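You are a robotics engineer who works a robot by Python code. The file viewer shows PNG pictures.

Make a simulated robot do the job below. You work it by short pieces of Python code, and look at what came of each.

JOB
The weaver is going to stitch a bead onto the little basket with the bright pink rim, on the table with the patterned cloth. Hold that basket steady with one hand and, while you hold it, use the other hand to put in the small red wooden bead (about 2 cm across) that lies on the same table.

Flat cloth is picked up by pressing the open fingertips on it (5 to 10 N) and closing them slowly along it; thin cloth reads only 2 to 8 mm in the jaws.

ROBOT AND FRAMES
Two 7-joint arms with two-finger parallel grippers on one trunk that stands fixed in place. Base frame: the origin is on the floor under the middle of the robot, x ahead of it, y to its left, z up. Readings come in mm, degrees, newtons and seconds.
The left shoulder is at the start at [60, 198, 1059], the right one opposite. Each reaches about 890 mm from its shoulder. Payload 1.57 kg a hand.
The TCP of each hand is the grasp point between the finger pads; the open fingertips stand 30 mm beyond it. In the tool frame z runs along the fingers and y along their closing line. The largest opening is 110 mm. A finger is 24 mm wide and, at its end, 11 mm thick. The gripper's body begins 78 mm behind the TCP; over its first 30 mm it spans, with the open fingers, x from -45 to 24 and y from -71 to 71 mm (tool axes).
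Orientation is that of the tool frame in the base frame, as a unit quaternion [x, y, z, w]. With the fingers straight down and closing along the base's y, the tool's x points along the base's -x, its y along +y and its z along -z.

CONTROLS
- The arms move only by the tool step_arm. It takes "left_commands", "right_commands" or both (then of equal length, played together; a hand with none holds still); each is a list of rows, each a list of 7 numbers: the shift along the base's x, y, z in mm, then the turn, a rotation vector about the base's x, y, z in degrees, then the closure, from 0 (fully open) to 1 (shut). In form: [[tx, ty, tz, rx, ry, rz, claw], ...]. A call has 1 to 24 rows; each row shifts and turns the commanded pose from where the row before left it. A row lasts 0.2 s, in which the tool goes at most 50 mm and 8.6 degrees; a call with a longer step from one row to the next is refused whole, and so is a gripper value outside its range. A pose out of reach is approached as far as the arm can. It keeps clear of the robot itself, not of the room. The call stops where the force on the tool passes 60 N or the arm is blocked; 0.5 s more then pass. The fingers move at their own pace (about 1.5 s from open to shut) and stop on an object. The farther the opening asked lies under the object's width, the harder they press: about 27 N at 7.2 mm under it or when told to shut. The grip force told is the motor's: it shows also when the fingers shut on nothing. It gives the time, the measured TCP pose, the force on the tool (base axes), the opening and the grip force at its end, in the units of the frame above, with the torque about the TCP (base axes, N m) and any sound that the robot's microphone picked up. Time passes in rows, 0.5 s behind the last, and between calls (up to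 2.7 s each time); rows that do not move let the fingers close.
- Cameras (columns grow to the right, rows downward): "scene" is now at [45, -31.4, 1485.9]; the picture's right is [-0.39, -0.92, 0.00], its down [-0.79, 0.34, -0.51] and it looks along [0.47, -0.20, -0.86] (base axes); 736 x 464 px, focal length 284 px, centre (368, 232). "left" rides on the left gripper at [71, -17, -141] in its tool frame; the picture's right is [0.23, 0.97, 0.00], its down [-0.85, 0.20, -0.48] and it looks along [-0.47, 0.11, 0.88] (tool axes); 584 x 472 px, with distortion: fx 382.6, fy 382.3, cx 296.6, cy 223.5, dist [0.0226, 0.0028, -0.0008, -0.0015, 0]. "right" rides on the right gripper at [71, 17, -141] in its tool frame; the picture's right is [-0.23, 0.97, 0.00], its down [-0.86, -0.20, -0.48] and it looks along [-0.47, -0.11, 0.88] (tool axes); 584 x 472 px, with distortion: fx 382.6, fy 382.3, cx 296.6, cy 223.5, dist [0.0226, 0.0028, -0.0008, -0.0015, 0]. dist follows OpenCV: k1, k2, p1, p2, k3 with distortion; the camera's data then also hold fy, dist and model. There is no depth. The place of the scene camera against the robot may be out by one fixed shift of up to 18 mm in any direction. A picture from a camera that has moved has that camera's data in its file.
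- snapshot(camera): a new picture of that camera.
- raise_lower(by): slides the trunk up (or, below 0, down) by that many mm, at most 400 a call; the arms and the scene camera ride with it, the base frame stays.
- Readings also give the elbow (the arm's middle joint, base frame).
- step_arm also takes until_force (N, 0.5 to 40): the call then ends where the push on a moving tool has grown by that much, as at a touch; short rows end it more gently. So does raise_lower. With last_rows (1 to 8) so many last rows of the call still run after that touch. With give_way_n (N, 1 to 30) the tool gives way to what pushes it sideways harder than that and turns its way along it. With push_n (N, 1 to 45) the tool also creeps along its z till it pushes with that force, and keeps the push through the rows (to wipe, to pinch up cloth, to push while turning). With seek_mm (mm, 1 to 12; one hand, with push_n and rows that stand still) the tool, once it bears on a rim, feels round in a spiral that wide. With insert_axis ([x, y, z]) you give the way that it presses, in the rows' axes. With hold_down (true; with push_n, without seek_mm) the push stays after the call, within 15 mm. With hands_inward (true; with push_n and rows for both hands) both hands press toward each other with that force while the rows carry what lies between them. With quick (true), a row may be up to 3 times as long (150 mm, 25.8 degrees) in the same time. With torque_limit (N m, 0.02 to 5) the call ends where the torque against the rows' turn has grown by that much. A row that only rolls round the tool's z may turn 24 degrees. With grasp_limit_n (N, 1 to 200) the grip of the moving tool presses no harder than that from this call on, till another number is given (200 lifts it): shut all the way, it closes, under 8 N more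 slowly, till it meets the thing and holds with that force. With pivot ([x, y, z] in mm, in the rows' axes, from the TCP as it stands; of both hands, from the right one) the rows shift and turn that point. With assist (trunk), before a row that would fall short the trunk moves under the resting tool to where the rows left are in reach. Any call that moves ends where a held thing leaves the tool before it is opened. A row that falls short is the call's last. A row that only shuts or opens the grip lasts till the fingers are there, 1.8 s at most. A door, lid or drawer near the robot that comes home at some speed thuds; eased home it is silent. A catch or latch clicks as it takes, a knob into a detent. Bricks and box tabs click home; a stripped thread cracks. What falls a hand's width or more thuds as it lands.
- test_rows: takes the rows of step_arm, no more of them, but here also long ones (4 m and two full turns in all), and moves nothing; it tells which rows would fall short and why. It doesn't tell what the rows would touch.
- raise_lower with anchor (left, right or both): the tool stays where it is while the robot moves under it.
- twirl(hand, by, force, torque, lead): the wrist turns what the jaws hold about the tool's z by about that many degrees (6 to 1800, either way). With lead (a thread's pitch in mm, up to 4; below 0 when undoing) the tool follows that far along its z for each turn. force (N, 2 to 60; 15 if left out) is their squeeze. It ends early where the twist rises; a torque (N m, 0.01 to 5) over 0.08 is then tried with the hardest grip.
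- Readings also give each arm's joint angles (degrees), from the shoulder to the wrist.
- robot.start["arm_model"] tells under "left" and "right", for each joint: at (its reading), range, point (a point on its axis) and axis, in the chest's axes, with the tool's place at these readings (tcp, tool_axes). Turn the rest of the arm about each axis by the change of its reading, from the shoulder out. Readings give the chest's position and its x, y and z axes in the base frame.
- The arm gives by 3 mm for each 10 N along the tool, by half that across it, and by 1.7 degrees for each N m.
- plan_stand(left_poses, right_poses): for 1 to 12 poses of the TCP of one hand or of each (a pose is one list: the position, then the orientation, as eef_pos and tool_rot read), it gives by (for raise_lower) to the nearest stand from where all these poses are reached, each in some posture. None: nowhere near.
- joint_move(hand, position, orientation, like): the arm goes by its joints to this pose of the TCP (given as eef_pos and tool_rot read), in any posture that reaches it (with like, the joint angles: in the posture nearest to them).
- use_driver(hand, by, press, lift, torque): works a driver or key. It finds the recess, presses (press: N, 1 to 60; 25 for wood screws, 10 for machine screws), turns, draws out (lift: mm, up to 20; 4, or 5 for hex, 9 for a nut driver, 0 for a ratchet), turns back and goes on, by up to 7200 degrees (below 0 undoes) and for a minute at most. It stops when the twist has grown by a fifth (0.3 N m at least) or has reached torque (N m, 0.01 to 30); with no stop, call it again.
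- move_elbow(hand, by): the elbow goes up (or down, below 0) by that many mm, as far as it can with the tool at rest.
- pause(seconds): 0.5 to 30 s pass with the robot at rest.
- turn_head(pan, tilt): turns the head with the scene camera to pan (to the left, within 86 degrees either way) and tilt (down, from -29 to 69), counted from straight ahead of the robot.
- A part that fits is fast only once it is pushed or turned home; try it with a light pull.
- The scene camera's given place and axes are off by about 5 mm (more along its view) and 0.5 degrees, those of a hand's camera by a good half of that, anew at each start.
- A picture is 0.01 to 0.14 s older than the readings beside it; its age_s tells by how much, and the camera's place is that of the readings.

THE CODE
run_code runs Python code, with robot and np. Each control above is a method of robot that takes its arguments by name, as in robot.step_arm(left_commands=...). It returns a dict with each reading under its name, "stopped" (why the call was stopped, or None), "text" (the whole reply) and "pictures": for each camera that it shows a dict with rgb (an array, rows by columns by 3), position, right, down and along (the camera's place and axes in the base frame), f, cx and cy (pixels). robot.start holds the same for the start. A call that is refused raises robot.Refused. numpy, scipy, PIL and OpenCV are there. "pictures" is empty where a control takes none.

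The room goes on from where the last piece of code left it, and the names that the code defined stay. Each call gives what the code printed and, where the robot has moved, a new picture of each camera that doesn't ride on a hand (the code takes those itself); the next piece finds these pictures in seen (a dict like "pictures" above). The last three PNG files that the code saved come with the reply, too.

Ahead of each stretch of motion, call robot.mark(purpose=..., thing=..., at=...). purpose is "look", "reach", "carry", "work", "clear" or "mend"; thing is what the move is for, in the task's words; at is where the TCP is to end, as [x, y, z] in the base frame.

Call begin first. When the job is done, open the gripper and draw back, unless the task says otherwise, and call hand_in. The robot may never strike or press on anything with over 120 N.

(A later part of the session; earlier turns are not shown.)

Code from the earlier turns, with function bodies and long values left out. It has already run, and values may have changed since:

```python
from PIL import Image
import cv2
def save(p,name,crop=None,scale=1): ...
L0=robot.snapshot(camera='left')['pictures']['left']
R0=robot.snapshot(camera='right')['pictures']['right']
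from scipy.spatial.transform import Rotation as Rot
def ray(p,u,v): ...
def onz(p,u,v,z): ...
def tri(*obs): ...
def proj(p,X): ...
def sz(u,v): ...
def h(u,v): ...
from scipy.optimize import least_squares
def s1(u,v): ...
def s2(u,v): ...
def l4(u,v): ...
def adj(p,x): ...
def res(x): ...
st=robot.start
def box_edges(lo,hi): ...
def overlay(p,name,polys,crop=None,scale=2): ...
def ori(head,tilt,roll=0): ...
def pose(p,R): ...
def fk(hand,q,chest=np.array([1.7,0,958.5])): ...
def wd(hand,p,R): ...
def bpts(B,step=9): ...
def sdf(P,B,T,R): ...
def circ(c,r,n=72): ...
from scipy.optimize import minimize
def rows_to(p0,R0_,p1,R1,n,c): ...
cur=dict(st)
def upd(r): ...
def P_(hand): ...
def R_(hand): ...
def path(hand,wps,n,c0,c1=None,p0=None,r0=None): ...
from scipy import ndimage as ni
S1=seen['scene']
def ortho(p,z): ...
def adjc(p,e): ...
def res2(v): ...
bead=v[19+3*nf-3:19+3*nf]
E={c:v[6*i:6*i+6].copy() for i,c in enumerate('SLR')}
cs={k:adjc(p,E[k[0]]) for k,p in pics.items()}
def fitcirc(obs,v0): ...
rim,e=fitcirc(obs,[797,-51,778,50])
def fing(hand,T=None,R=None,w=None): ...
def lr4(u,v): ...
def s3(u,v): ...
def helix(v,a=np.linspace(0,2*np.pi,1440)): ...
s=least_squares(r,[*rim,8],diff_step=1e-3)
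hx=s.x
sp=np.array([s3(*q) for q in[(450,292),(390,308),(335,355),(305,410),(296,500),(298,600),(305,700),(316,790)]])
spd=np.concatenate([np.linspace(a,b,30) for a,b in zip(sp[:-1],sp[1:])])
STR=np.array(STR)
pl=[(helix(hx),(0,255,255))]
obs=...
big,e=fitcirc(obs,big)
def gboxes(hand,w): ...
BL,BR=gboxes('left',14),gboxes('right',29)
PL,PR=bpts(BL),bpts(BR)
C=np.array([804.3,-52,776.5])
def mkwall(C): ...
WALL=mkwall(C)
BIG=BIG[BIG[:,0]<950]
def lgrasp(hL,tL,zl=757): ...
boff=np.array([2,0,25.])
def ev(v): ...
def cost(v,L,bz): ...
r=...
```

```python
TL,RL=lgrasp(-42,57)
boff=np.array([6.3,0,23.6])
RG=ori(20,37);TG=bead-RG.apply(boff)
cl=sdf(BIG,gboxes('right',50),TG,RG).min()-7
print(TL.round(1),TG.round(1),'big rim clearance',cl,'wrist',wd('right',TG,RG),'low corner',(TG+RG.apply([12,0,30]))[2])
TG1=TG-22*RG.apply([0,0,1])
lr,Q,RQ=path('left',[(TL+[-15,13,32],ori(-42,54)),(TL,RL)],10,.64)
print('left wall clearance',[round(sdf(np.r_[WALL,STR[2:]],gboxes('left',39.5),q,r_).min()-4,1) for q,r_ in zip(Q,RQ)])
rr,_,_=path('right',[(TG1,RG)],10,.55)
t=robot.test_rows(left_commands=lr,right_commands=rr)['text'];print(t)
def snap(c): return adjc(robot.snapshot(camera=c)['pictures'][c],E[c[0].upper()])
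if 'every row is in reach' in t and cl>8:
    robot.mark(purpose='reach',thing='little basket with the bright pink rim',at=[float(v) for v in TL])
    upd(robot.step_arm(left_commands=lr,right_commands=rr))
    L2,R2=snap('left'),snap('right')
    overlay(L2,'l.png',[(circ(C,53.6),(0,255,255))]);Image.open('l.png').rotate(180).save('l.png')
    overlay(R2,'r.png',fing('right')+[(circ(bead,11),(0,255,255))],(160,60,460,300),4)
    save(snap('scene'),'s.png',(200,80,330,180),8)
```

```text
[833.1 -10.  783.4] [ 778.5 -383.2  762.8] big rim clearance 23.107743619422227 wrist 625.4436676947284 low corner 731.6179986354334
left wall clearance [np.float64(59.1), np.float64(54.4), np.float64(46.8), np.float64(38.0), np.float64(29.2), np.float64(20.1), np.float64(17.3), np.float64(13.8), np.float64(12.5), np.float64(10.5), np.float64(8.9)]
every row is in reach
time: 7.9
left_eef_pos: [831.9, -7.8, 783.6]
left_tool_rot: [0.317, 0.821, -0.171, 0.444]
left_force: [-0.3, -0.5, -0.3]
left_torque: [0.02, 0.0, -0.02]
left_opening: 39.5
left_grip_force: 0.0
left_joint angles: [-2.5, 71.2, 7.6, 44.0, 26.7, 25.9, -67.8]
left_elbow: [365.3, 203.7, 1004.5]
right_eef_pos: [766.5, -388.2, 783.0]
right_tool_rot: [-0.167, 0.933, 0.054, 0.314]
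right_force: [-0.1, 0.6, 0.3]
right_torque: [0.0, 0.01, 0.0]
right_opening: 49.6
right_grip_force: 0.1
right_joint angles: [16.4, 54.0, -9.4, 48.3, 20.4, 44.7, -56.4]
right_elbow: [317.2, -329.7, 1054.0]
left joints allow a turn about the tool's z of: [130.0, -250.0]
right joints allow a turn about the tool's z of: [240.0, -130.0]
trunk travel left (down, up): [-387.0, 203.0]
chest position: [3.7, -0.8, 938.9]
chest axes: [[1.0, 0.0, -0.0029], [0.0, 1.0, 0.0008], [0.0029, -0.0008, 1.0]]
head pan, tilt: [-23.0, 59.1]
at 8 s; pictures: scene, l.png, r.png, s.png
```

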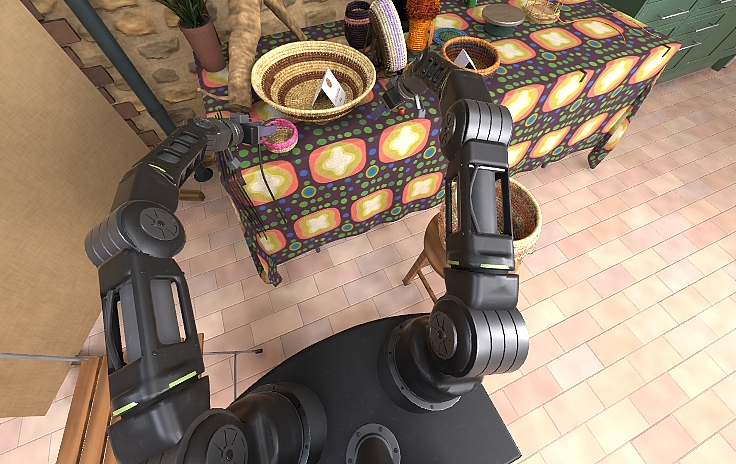

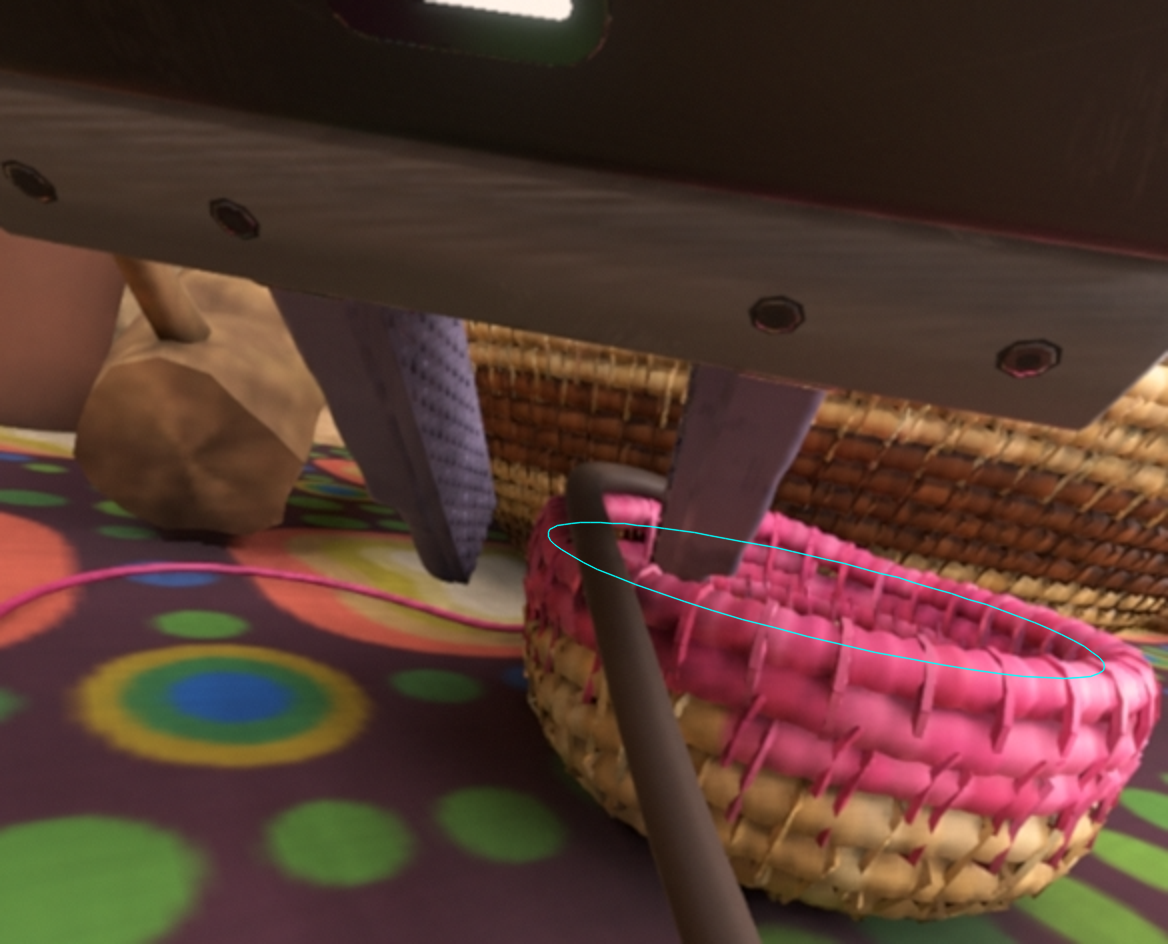

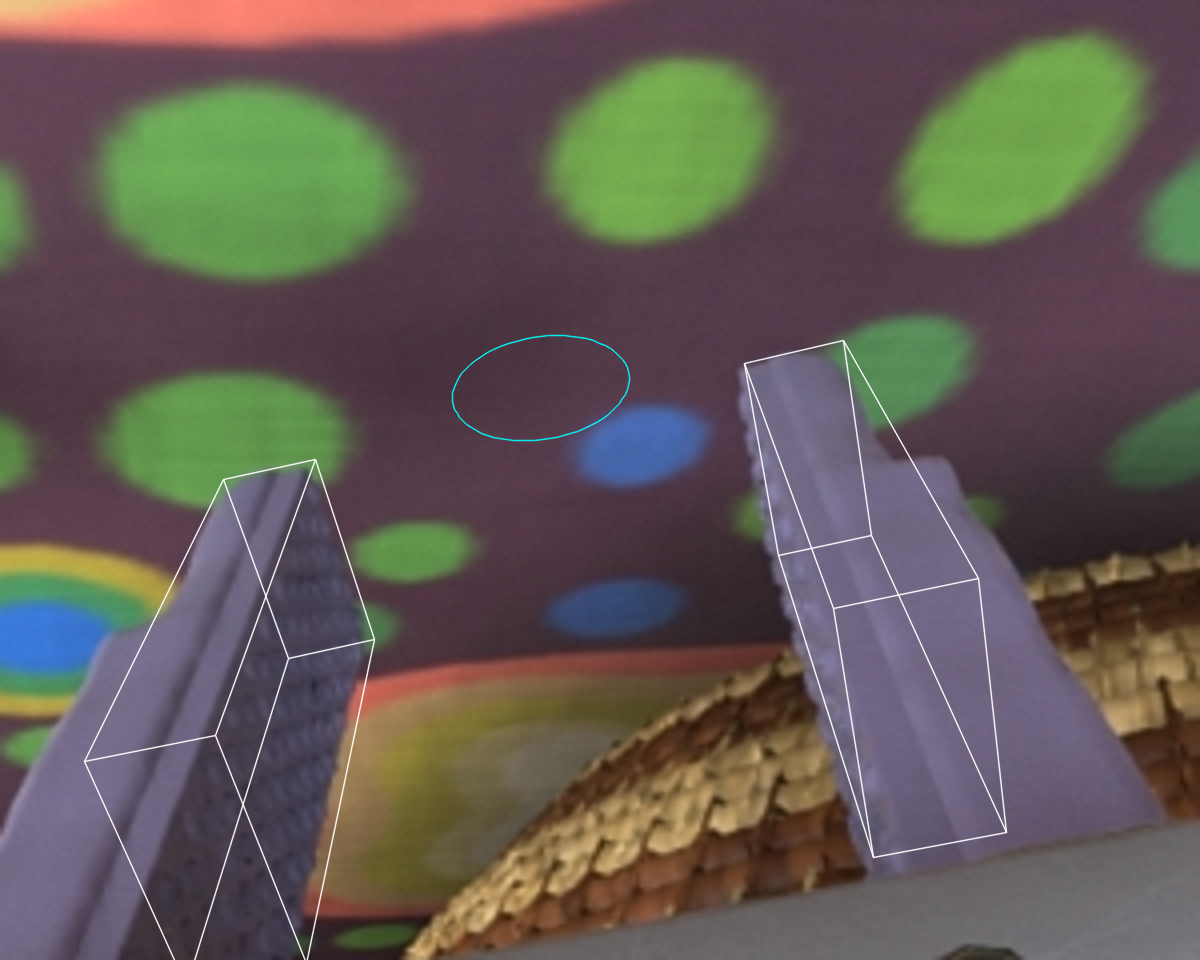

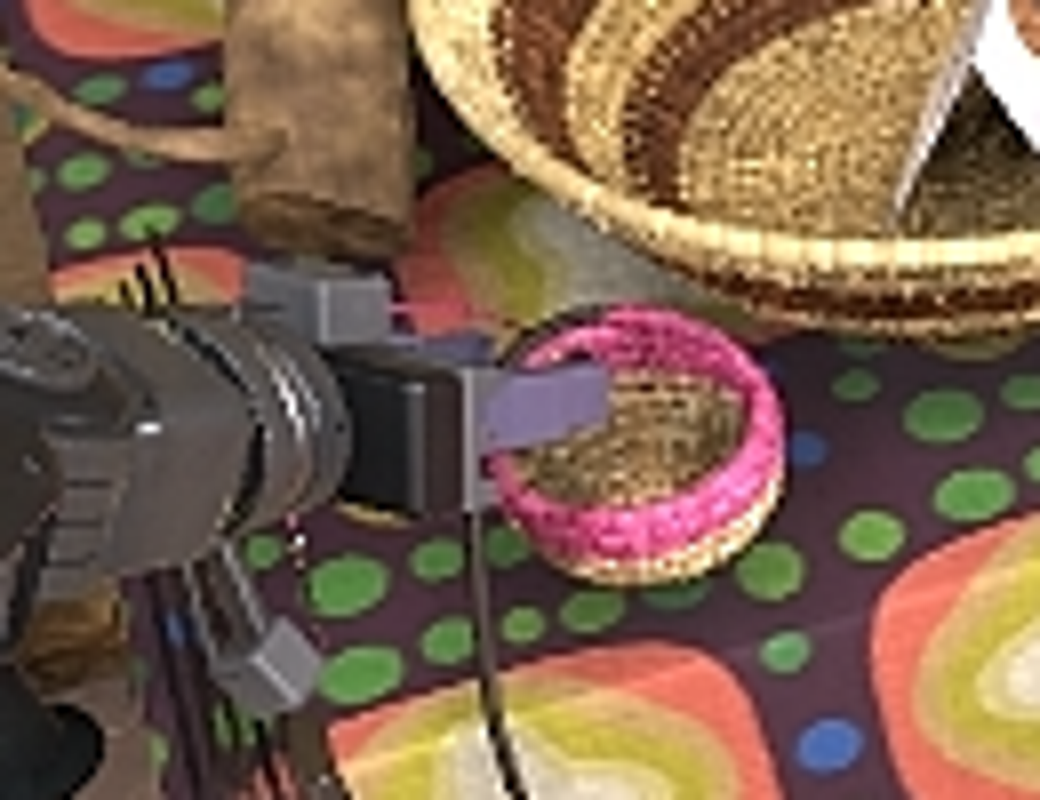

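```python
S2=snap('scene');R3=snap('right')
save(S2,'s.png',(350,60,470,150),9);save(R2,'r2.png',None,2);save(R3,'r.png',None,2)
```

```text
at 8 s; pictures: s.png, r2.png, r.png
```

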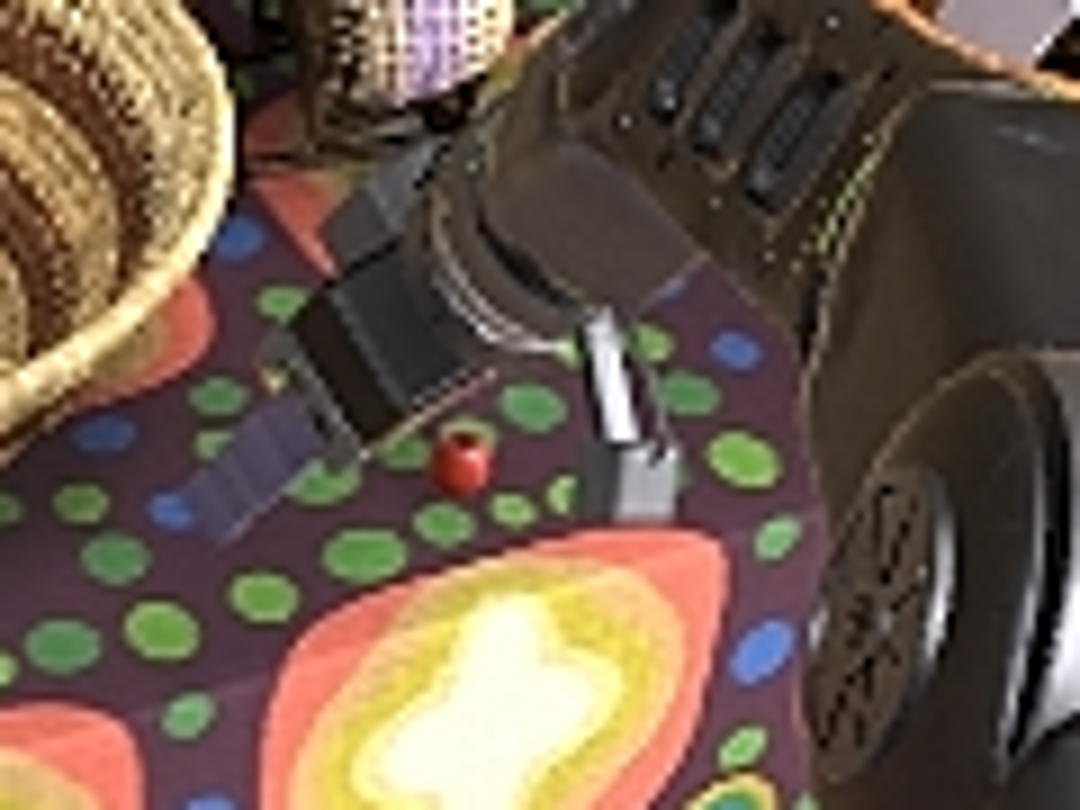

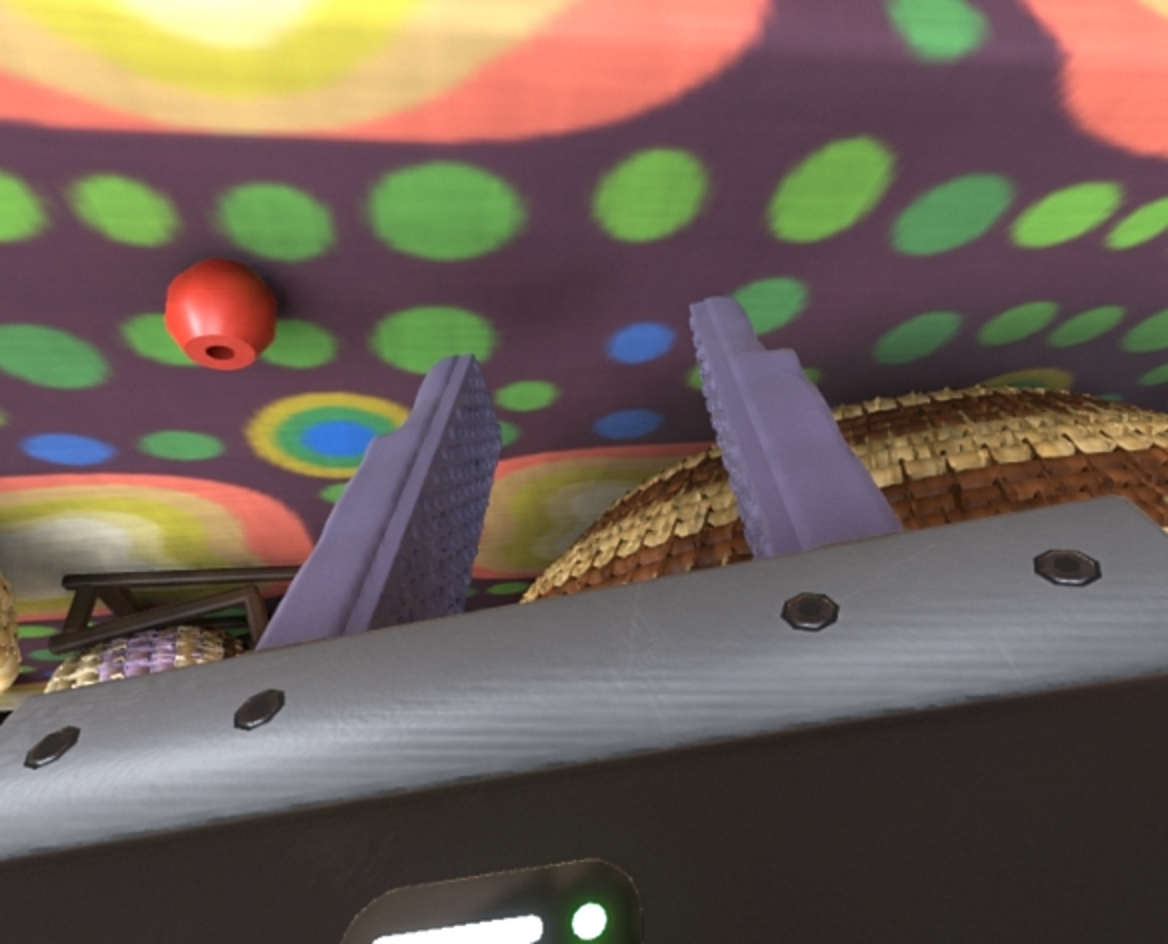

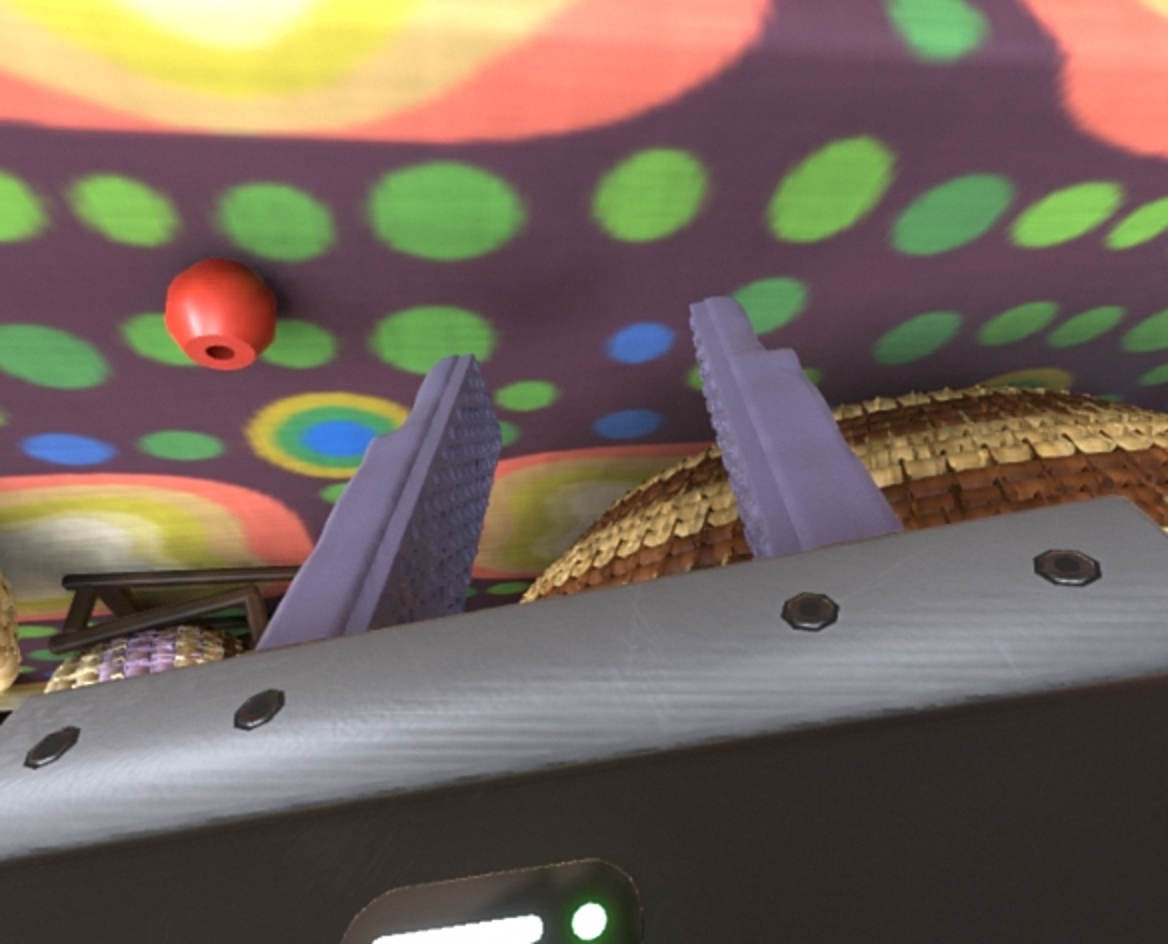

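```python
def findbead(p,guess,rad=45):
    f=p['rgb'].astype(float);m=(f[...,0]>2.2*f[...,1])&(f[...,0]>2.2*f[...,2])&(f[...,0]>70)
    u,v_=proj(p,guess)[0];yy,xx=np.mgrid[:m.shape[0],:m.shape[1]];m&=np.hypot(xx-u,yy-v_)<rad
    lab,n=ni.label(ni.binary_closing(m,iterations=2));i=1+np.argmax(np.bincount(lab.ravel())[1:])
    hull=cv2.convexHull(np.argwhere(lab==i)[:,::-1].astype(np.int32));M=cv2.moments(hull)
    return M['m10']/M['m00'],M['m01']/M['m00'],np.sqrt(M['m00']/np.pi)
g=onz(R3,*h(221,313),740);b3=findbead(R3,g);bead2=onz(R3,*b3[:2],740.2)
print(b3,bead2.round(1),tri((R3,*b3[:2]),(S2,350+462/9-.5,60+462/9-.5)))
RG=ori(0,37);TG=bead2-RG.apply(boff);TG1=TG-36*RG.apply([0,0,1]);print(TG,wd('right',TG,RG))
rr,Q,RQ=path('right',[(TG1,RG)],7,.55)
cl=[round(sdf(bead2[None],gboxes('right',50),q,r_).min()-11,1) for q,r_ in zip(Q,RQ)];print(cl)
lr=[[-.3,-.5,0,0,0,0,1.]]*2+[[0,0,0,0,0,0,1.]]*5
t=robot.test_rows(left_commands=lr,right_commands=rr)['text'];print(t)
if 'every row is in reach' in t and min(cl)>6:
    robot.mark(purpose='reach',thing='red wooden bead (right hand), as the left hand takes hold of the little basket',at=[float(v) for v in TG1])
    upd(robot.step_arm(left_commands=lr,right_commands=rr,grasp_limit_n=10))
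    L4,R4=snap('left'),snap('right')
    overlay(L4,'l.png',[(circ(C,53.6),(0,255,255))]);Image.open('l.png').rotate(180).save('l.png')
    overlay(R4,'r.png',fing('right')+[(circ(bead2,11),(0,255,255))],(160,60,460,300),4)
    save(snap('scene'),'s.png',(200,60,460,180),5)
```

```text
(109.84098527911382, 156.3380702521498, np.float64(26.9810064619971)) [ 784.9 -463.6  740.2] (array([ 783.7, -463.5,  742. ]), [0.8, 0.8])
[ 775.7196671  -463.63785222  762.83923268] 626.9868089930932
[np.float64(34.9), np.float64(29.1), np.float64(18.9), np.float64(9.5), np.float64(10.1), np.float64(15.4), np.float64(22.8), np.float64(27.7)]
every row is in reach
time: 10.0
left_eef_pos: [831.8, -9.5, 784.2]
left_tool_rot: [0.317, 0.82, -0.171, 0.444]
left_force: [-0.4, -0.4, 0.0]
left_torque: [-0.02, 0.02, -0.04]
left_opening: 13.4
left_grip_force: 3.2
left_joint angles: [-2.4, 71.1, 7.9, 44.5, 26.8, 25.5, -68.0]
left_elbow: [364.1, 203.5, 1007.1]
right_eef_pos: [753.9, -464.8, 790.7]
right_tool_rot: [0.001, 0.949, 0.004, 0.316]
right_force: [0.2, -0.4, 0.7]
right_torque: [-0.03, 0.04, -0.02]
right_opening: 49.6
right_grip_force: 0.1
right_joint angles: [14.9, 50.8, -17.8, 52.2, 19.5, 37.7, -38.8]
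right_elbow: [309.9, -328.5, 1071.6]
left joints allow a turn about the tool's z of: [130.0, -250.0]
right joints allow a turn about the tool's z of: [230.0, -150.0]
trunk travel left (down, up): [-387.0, 203.0]
chest position: [3.6, -0.9, 938.9]
chest axes: [[1.0, 0.0, -0.0028], [0.0, 1.0, 0.0008], [0.0028, -0.0008, 1.0]]
head pan, tilt: [-23.0, 59.1]
at 11 s; pictures: scene, l.png, r.png, s.png
```

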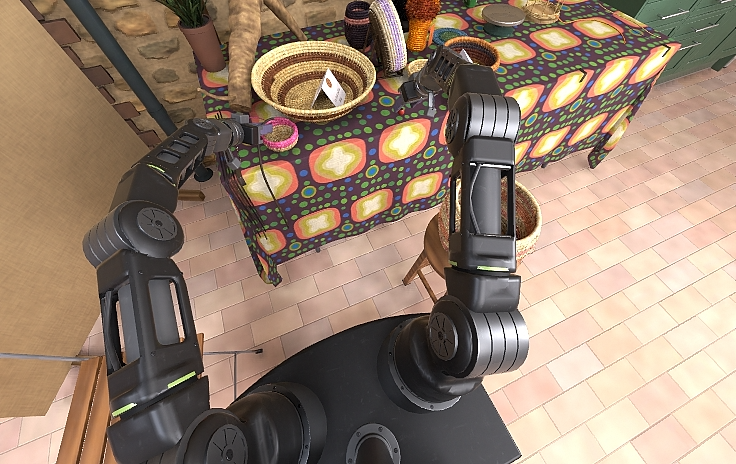

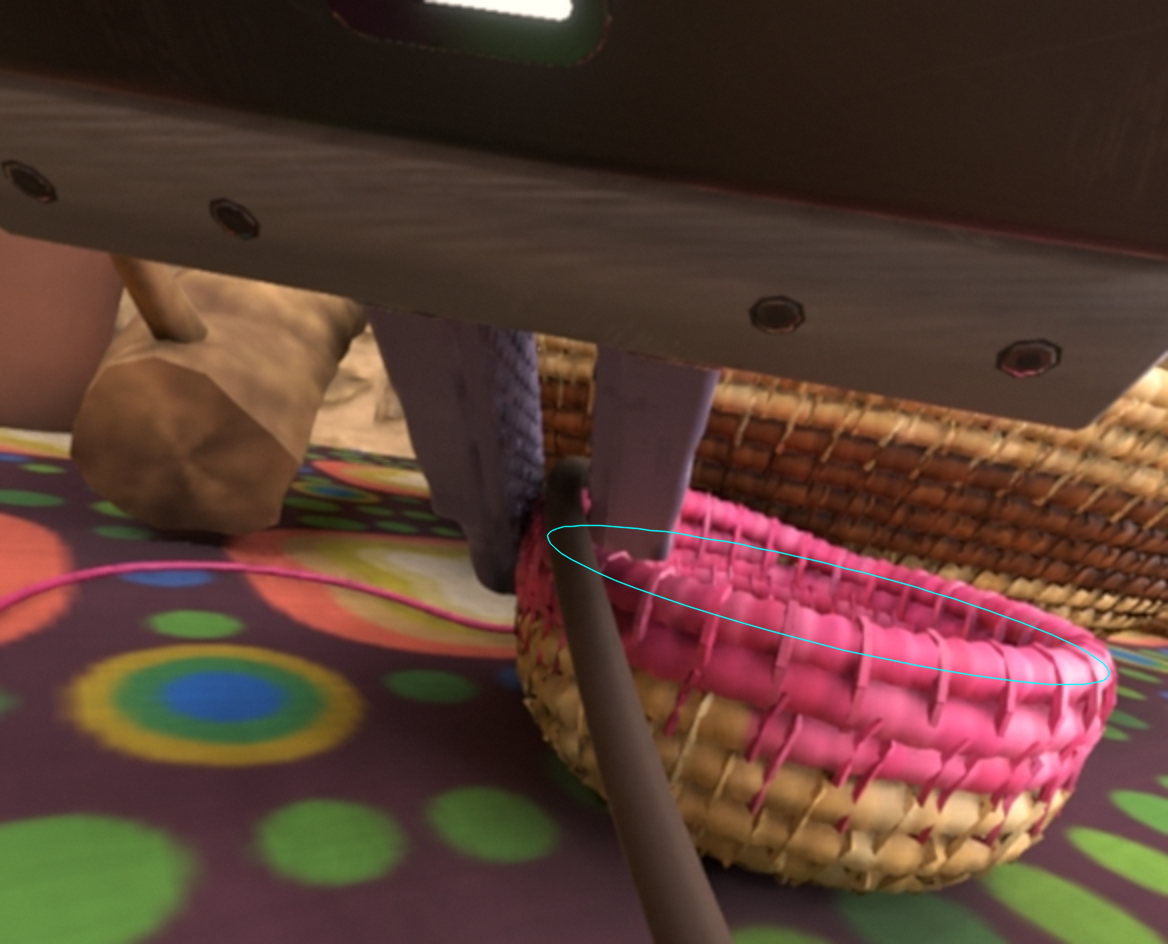

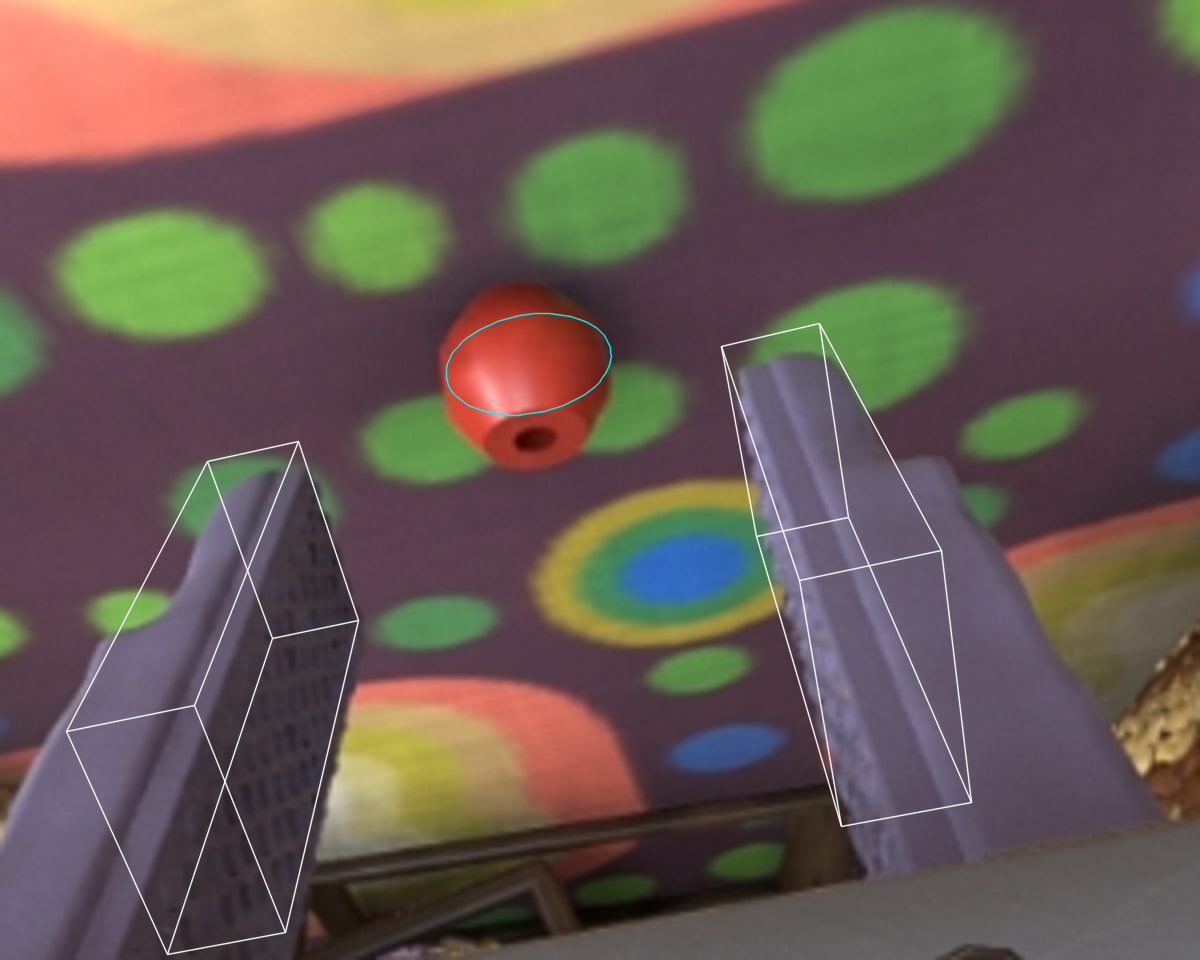

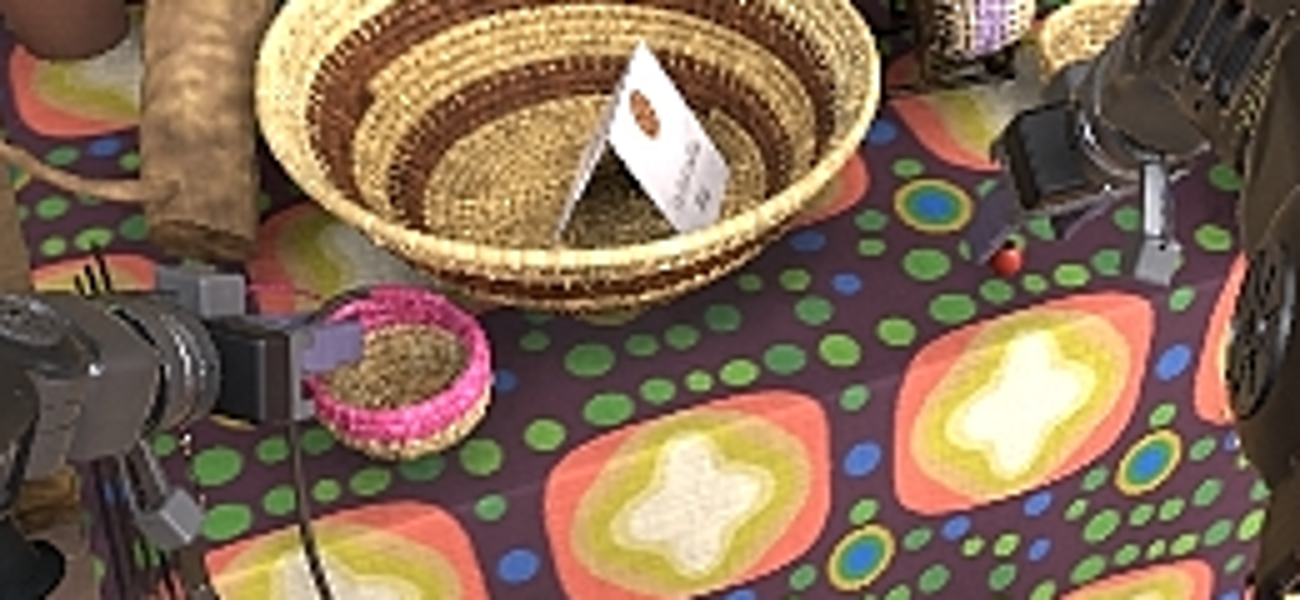

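```python
r=robot.snapshot(camera='right');print(r.keys());print(r['text'])
R5raw=r['pictures']['right'];R5=adjc(R5raw,E['R'])
def camM(p): return Rot.from_matrix(np.array([p['right'],p['down'],p['along']]).T)
MOUNT={hd:(Rot.from_quat(st[hd+'_tool_rot']).inv().apply(p['position']-np.array(st[hd+'_eef_pos'])),Rot.from_quat(st[hd+'_tool_rot']).inv()*camM(p)) for hd,p in(('left',L0),('right',R0))}
print([m[0] for m in MOUNT.values()])
def tcp_from(hd,p):
    R=camM(p)*MOUNT[hd][1].inv();return p['position']-R.apply([71,-17 if hd=='left' else 17,-141]),R
T,R=tcp_from('right',R5raw);print(T,R.as_quat(),P_('right'))
b5=findbead(R5,bead2);print(onz(R5,*b5[:2],740.2),tri((R3,*b3[:2]),(R5,*b5[:2])),2*b5[2]/382.5*((bead2-R5['position'])@R5['along']))
overlay(R5,'r.png',fing('right',T,R)+[(circ(bead2,11),(0,255,255))],(160,60,460,300),4)
```

```text
dict_keys(['stopped', 'text', 'taken', 'pictures'])
taken
[array([  70.7       ,  -18.08196412, -140.96411804]), array([  69.8       ,   15.98076832, -140.36831923])]
[ 755.43444617 -463.26687622  791.22835749] [5.28829576e-04 9.48451590e-01 5.17239142e-03 3.16879391e-01] [ 753.9 -464.8  790.7]
[ 786.53146872 -464.71368792  740.2       ] (array([ 790.2, -465.1,  737. ]), [0.5, 0.5]) 22.44974930303808
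at 11 s; pictures: r.png
```

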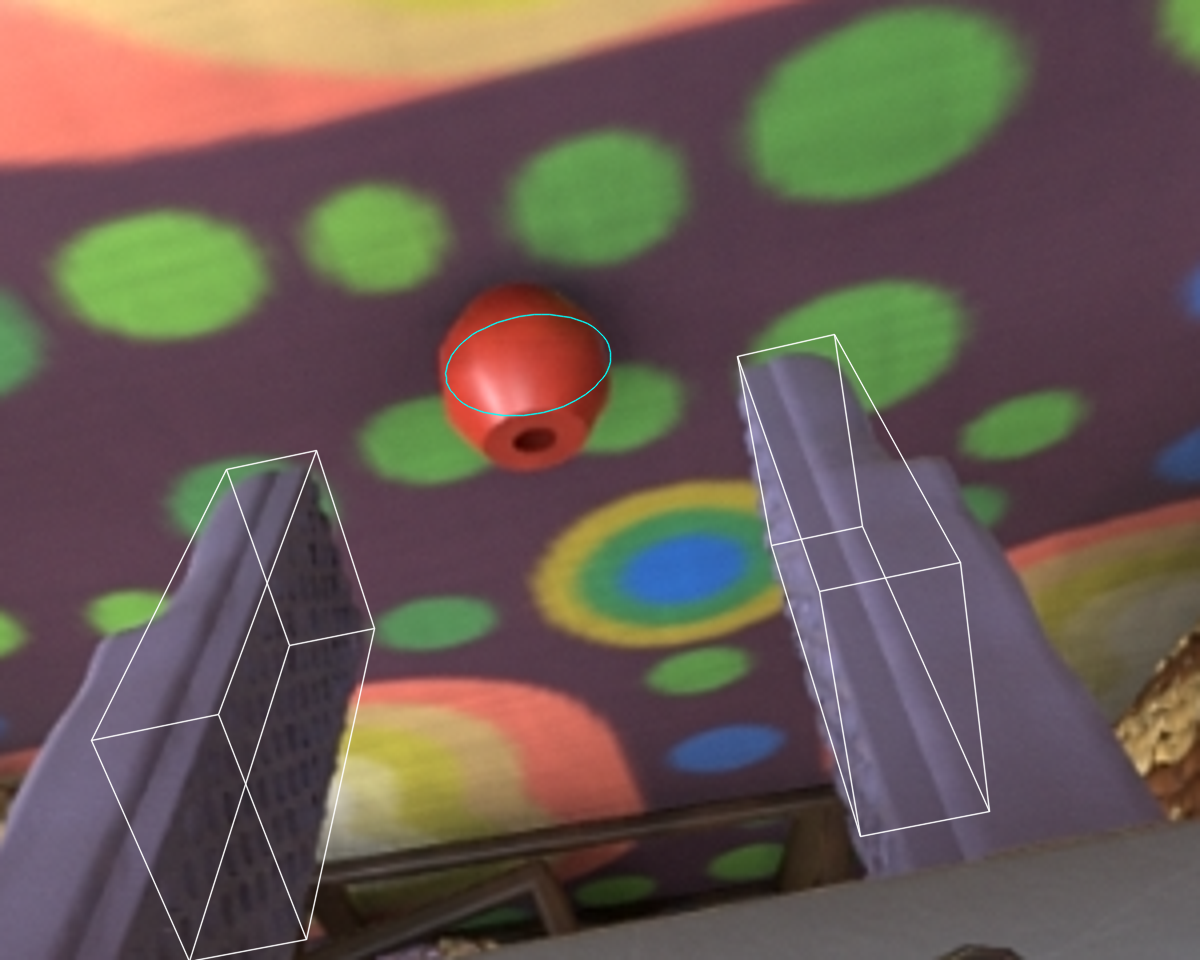

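```python
bead2=np.array([786.3,-464.2,740.2]);TG=bead2-RG.apply(boff)+[0.3,0,-.4]
p0=(T+P_('right'))/2
robot.mark(purpose='reach',thing='small red wooden bead',at=[float(v) for v in TG])
rr,_,_=path('right',[(TG,RG)],8,.55,.62,p0=p0,r0=RG)
upd(robot.step_arm(right_commands=rr,until_force=3))
R6=snap('right');b6=findbead(R6,bead2);X=onz(R6,*b6[:2],740.2);loc=R_('right').inv().apply(X-P_('right'));print(X,loc)
if abs(loc[1])<4 and 0<loc[0]<9 and loc[2]<26.5:
    upd(robot.step_arm(right_commands=[[0,0,0,0,0,0,1.]]*2,grasp_limit_n=12))
R7=snap('right');save(R6,'r0.png',(160,60,460,300),3);save(R7,'r.png',(160,60,460,300),4)
L7=snap('left');save(L7,'l.png',None,2);Image.open('l.png').rotate(180).save('l.png')
```

```text
time: 13.6
left_eef_pos: [832.4, -9.7, 783.5]
left_tool_rot: [0.316, 0.82, -0.171, 0.446]
left_force: [-0.8, 0.3, 1.2]
left_torque: [0.02, 0.11, -0.01]
left_opening: 13.0
left_grip_force: 8.1
left_joint angles: [-2.2, 70.9, 8.2, 44.9, 26.9, 25.2, -68.3]
left_elbow: [362.3, 206.7, 1008.3]
right_eef_pos: [777.0, -464.6, 762.6]
right_tool_rot: [0.001, 0.948, 0.002, 0.319]
right_force: [0.5, -0.5, 0.1]
right_torque: [0.01, 0.0, 0.01]
right_opening: 42.8
right_grip_force: 0.1
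right_joint angles: [16.8, 59.3, -17.4, 41.2, 19.7, 39.6, -37.5]
right_elbow: [328.2, -329.6, 1027.1]
right joints allow a turn about the tool's z of: [220.0, -150.0]
trunk travel left (down, up): [-387.0, 203.0]
chest position: [3.6, -0.9, 938.9]
chest axes: [[1.0, 0.0, -0.0029], [0.0, 1.0, 0.0008], [0.0029, -0.0008, 1.0]]
head pan, tilt: [-23.0, 59.1]
[ 784.11673495 -464.0953548   740.2       ] [ 7.8742144   0.40986508 22.14703911]
time: 15.7
left_eef_pos: [832.6, -9.9, 783.4]
left_tool_rot: [0.316, 0.82, -0.173, 0.445]
left_force: [0.2, -0.3, 0.0]
left_mean force: [-0.1, 0.04, 1.11]
left_torque: [-0.01, 0.02, -0.01]
left_opening: 13.0
left_grip_force: 8.4
left_joint angles: [-2.4, 71.0, 7.9, 44.5, 26.8, 25.6, -67.9]
left_elbow: [360.3, 203.5, 1010.2]
right_eef_pos: [777.3, -465.0, 762.8]
right_tool_rot: [0.001, 0.949, 0.002, 0.315]
right_force: [-0.4, 0.5, 1.3]
right_mean force: [0.0, -0.13, 0.3]
right_torque: [-0.01, 0.01, -0.01]
right_opening: 21.0
right_grip_force: 10.7
right_joint angles: [16.8, 60.0, -17.7, 39.7, 19.4, 40.8, -36.9]
right_elbow: [332.4, -326.6, 1026.9]
right joints allow a turn about the tool's z of: [220.0, -150.0]
trunk travel left (down, up): [-387.0, 203.0]
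chest position: [3.6, -0.8, 938.9]
chest axes: [[1.0, 0.0, -0.0029], [0.0, 1.0, 0.0008], [0.0029, -0.0008, 1.0]]
head pan, tilt: [-23.0, 59.1]
at 16 s; pictures: scene, r0.png, r.png, l.png
```

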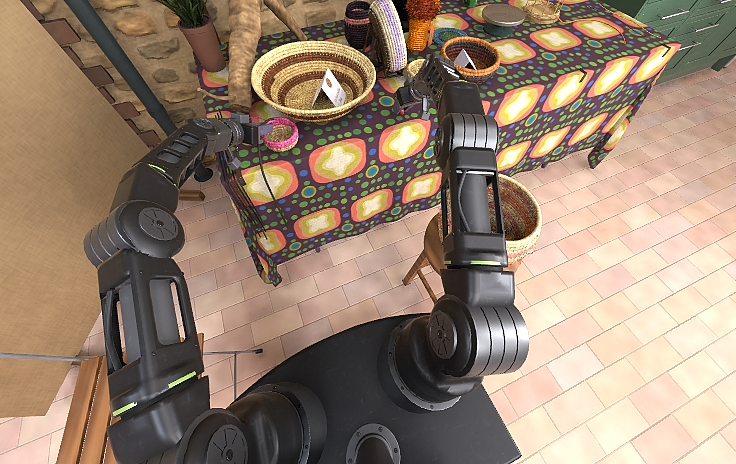

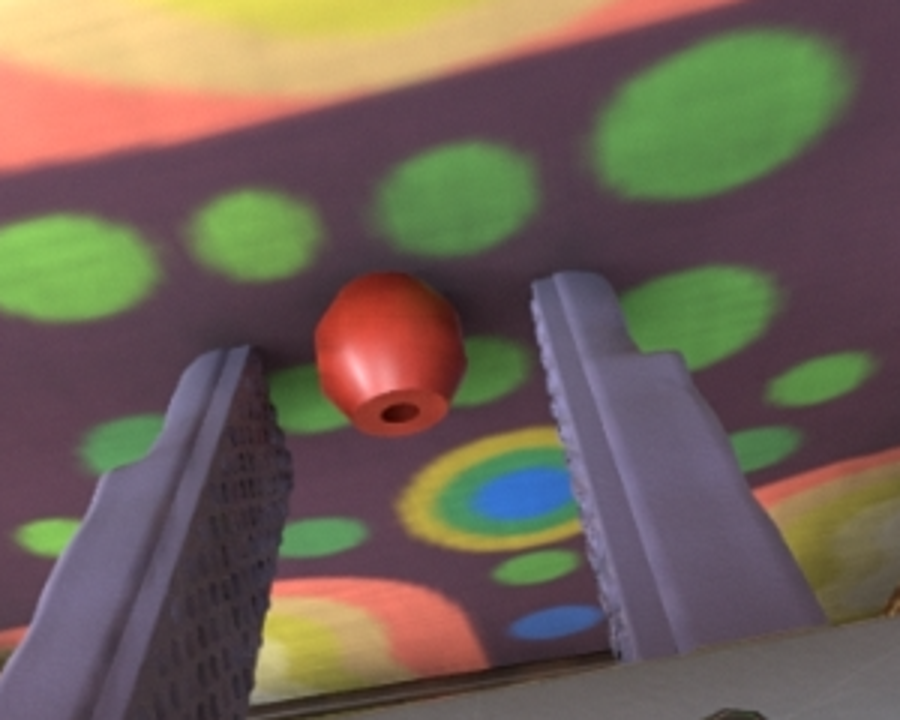

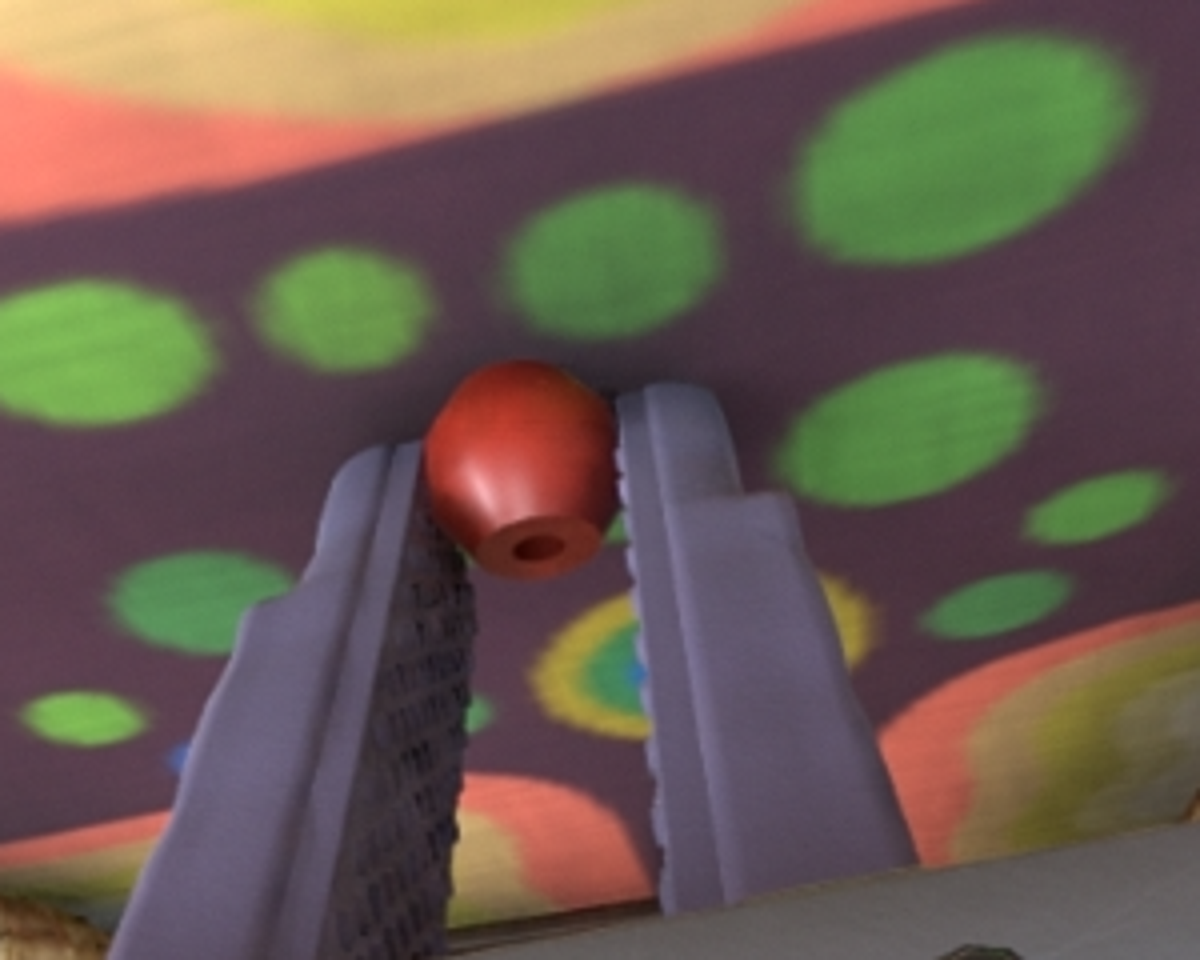

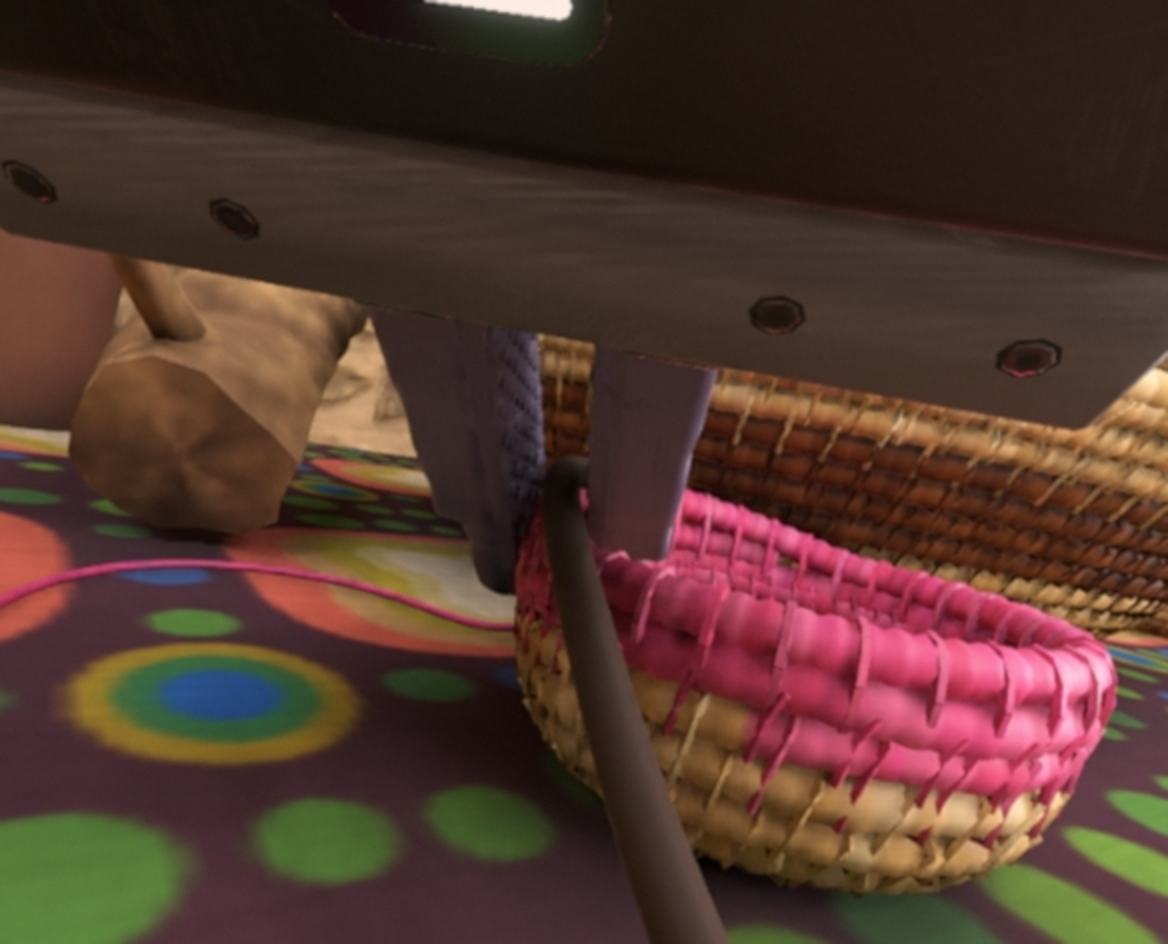

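```python
S7=snap('scene');cs['L7']=L7;cs['S7']=S7
def hr(u,v): return h(1168-u,944-v)
ob=[hr(*uv) for uv in[(625,573),(690,594),(760,615),(825,632),(900,648),(975,663),(1035,668),(1075,668),(1098,668),(1070,632),(1000,605),(920,582),(830,550),(750,521),(700,504)]]
def r_(v):
    P=circ(v,53.8,1440);return [np.linalg.norm(np.cross(P-ray(L7,*uv)[0],ray(L7,*uv)[1]),axis=1).min() for uv in ob]
s=least_squares(r_,C+[1,1,1],diff_step=3e-4);print(s.x.round(1),np.round(s.fun,1))
C2=s.x.copy()
overlay(S7,'s.png',[(circ(C2,53.8),(0,255,255))],(230,90,330,170),9)
WALL=mkwall(C2)+[0,0,max(0,C2[2]-776.5)]
TLh,RLh=P_('left'),R_('left');boff=np.array([7.3,0,22.7])
def clr(TR,RR,B=BR,P=PR):
    return dict(hands=min(sdf(TR+RR.apply(P),BL,TLh,RLh).min(),sdf(TLh+RLh.apply(PL),B,TR,RR).min()),rim=sdf(WALL,B,TR,RR).min()-4,big=sdf(BIG,B,TR,RR).min()-7,bead=np.linalg.norm(WALL-TR-RR.apply(boff),axis=1).min()-15,w=wd('right',TR,RR))
def rp(v,bz):
    RR=ori(*v[:3]);return np.array([*v[3:],bz])-RR.apply(boff),RR
def cost(v,bz):
    e=clr(*rp(v,bz));m=np.array([e['hands']-8,e['rim']*1.5,e['big']-6,e['bead']-8,630-e['w']]);return np.log(np.exp(-m/2).sum())*2
best={}
for bz in(754,760,765,770):
    v0=np.array([25,40,0,800,-57])
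    r=minimize(cost,v0,args=(bz,),method='Nelder-Mead',options=dict(maxfev=500,initial_simplex=v0+np.r_[np.zeros((1,5)),6*np.eye(5)]))
    best[bz]=r.x;print(bz,r.x.round(),{k:round(float(v),1) for k,v in clr(*rp(r.x,bz)).items()})
```

```text
[792.2 -13.  785.1] [1.4 1.  0.5 0.2 0.1 0.4 0.4 0.3 0.7 1.  1.4 2.2 0.9 1.2 2.7]
754 [ 24.  46.  14. 798. -51.] {'hands': 5.5, 'rim': -2.5, 'big': 4.9, 'bead': -5.4, 'w': 572.1}
760 [ 20.  68.  29. 795. -48.] {'hands': 7.5, 'rim': -4.8, 'big': 33.7, 'bead': 0.3, 'w': 514.5}
765 [ 10.  61.  35. 784. -49.] {'hands': 14.4, 'rim': -4.4, 'big': 53.9, 'bead': 1.5, 'w': 510.7}
770 [  5.  69.   5. 796. -52.] {'hands': 5.0, 'rim': -4.4, 'big': 45.2, 'bead': 1.0, 'w': 509.5}
at 16 s; pictures: s.png
```

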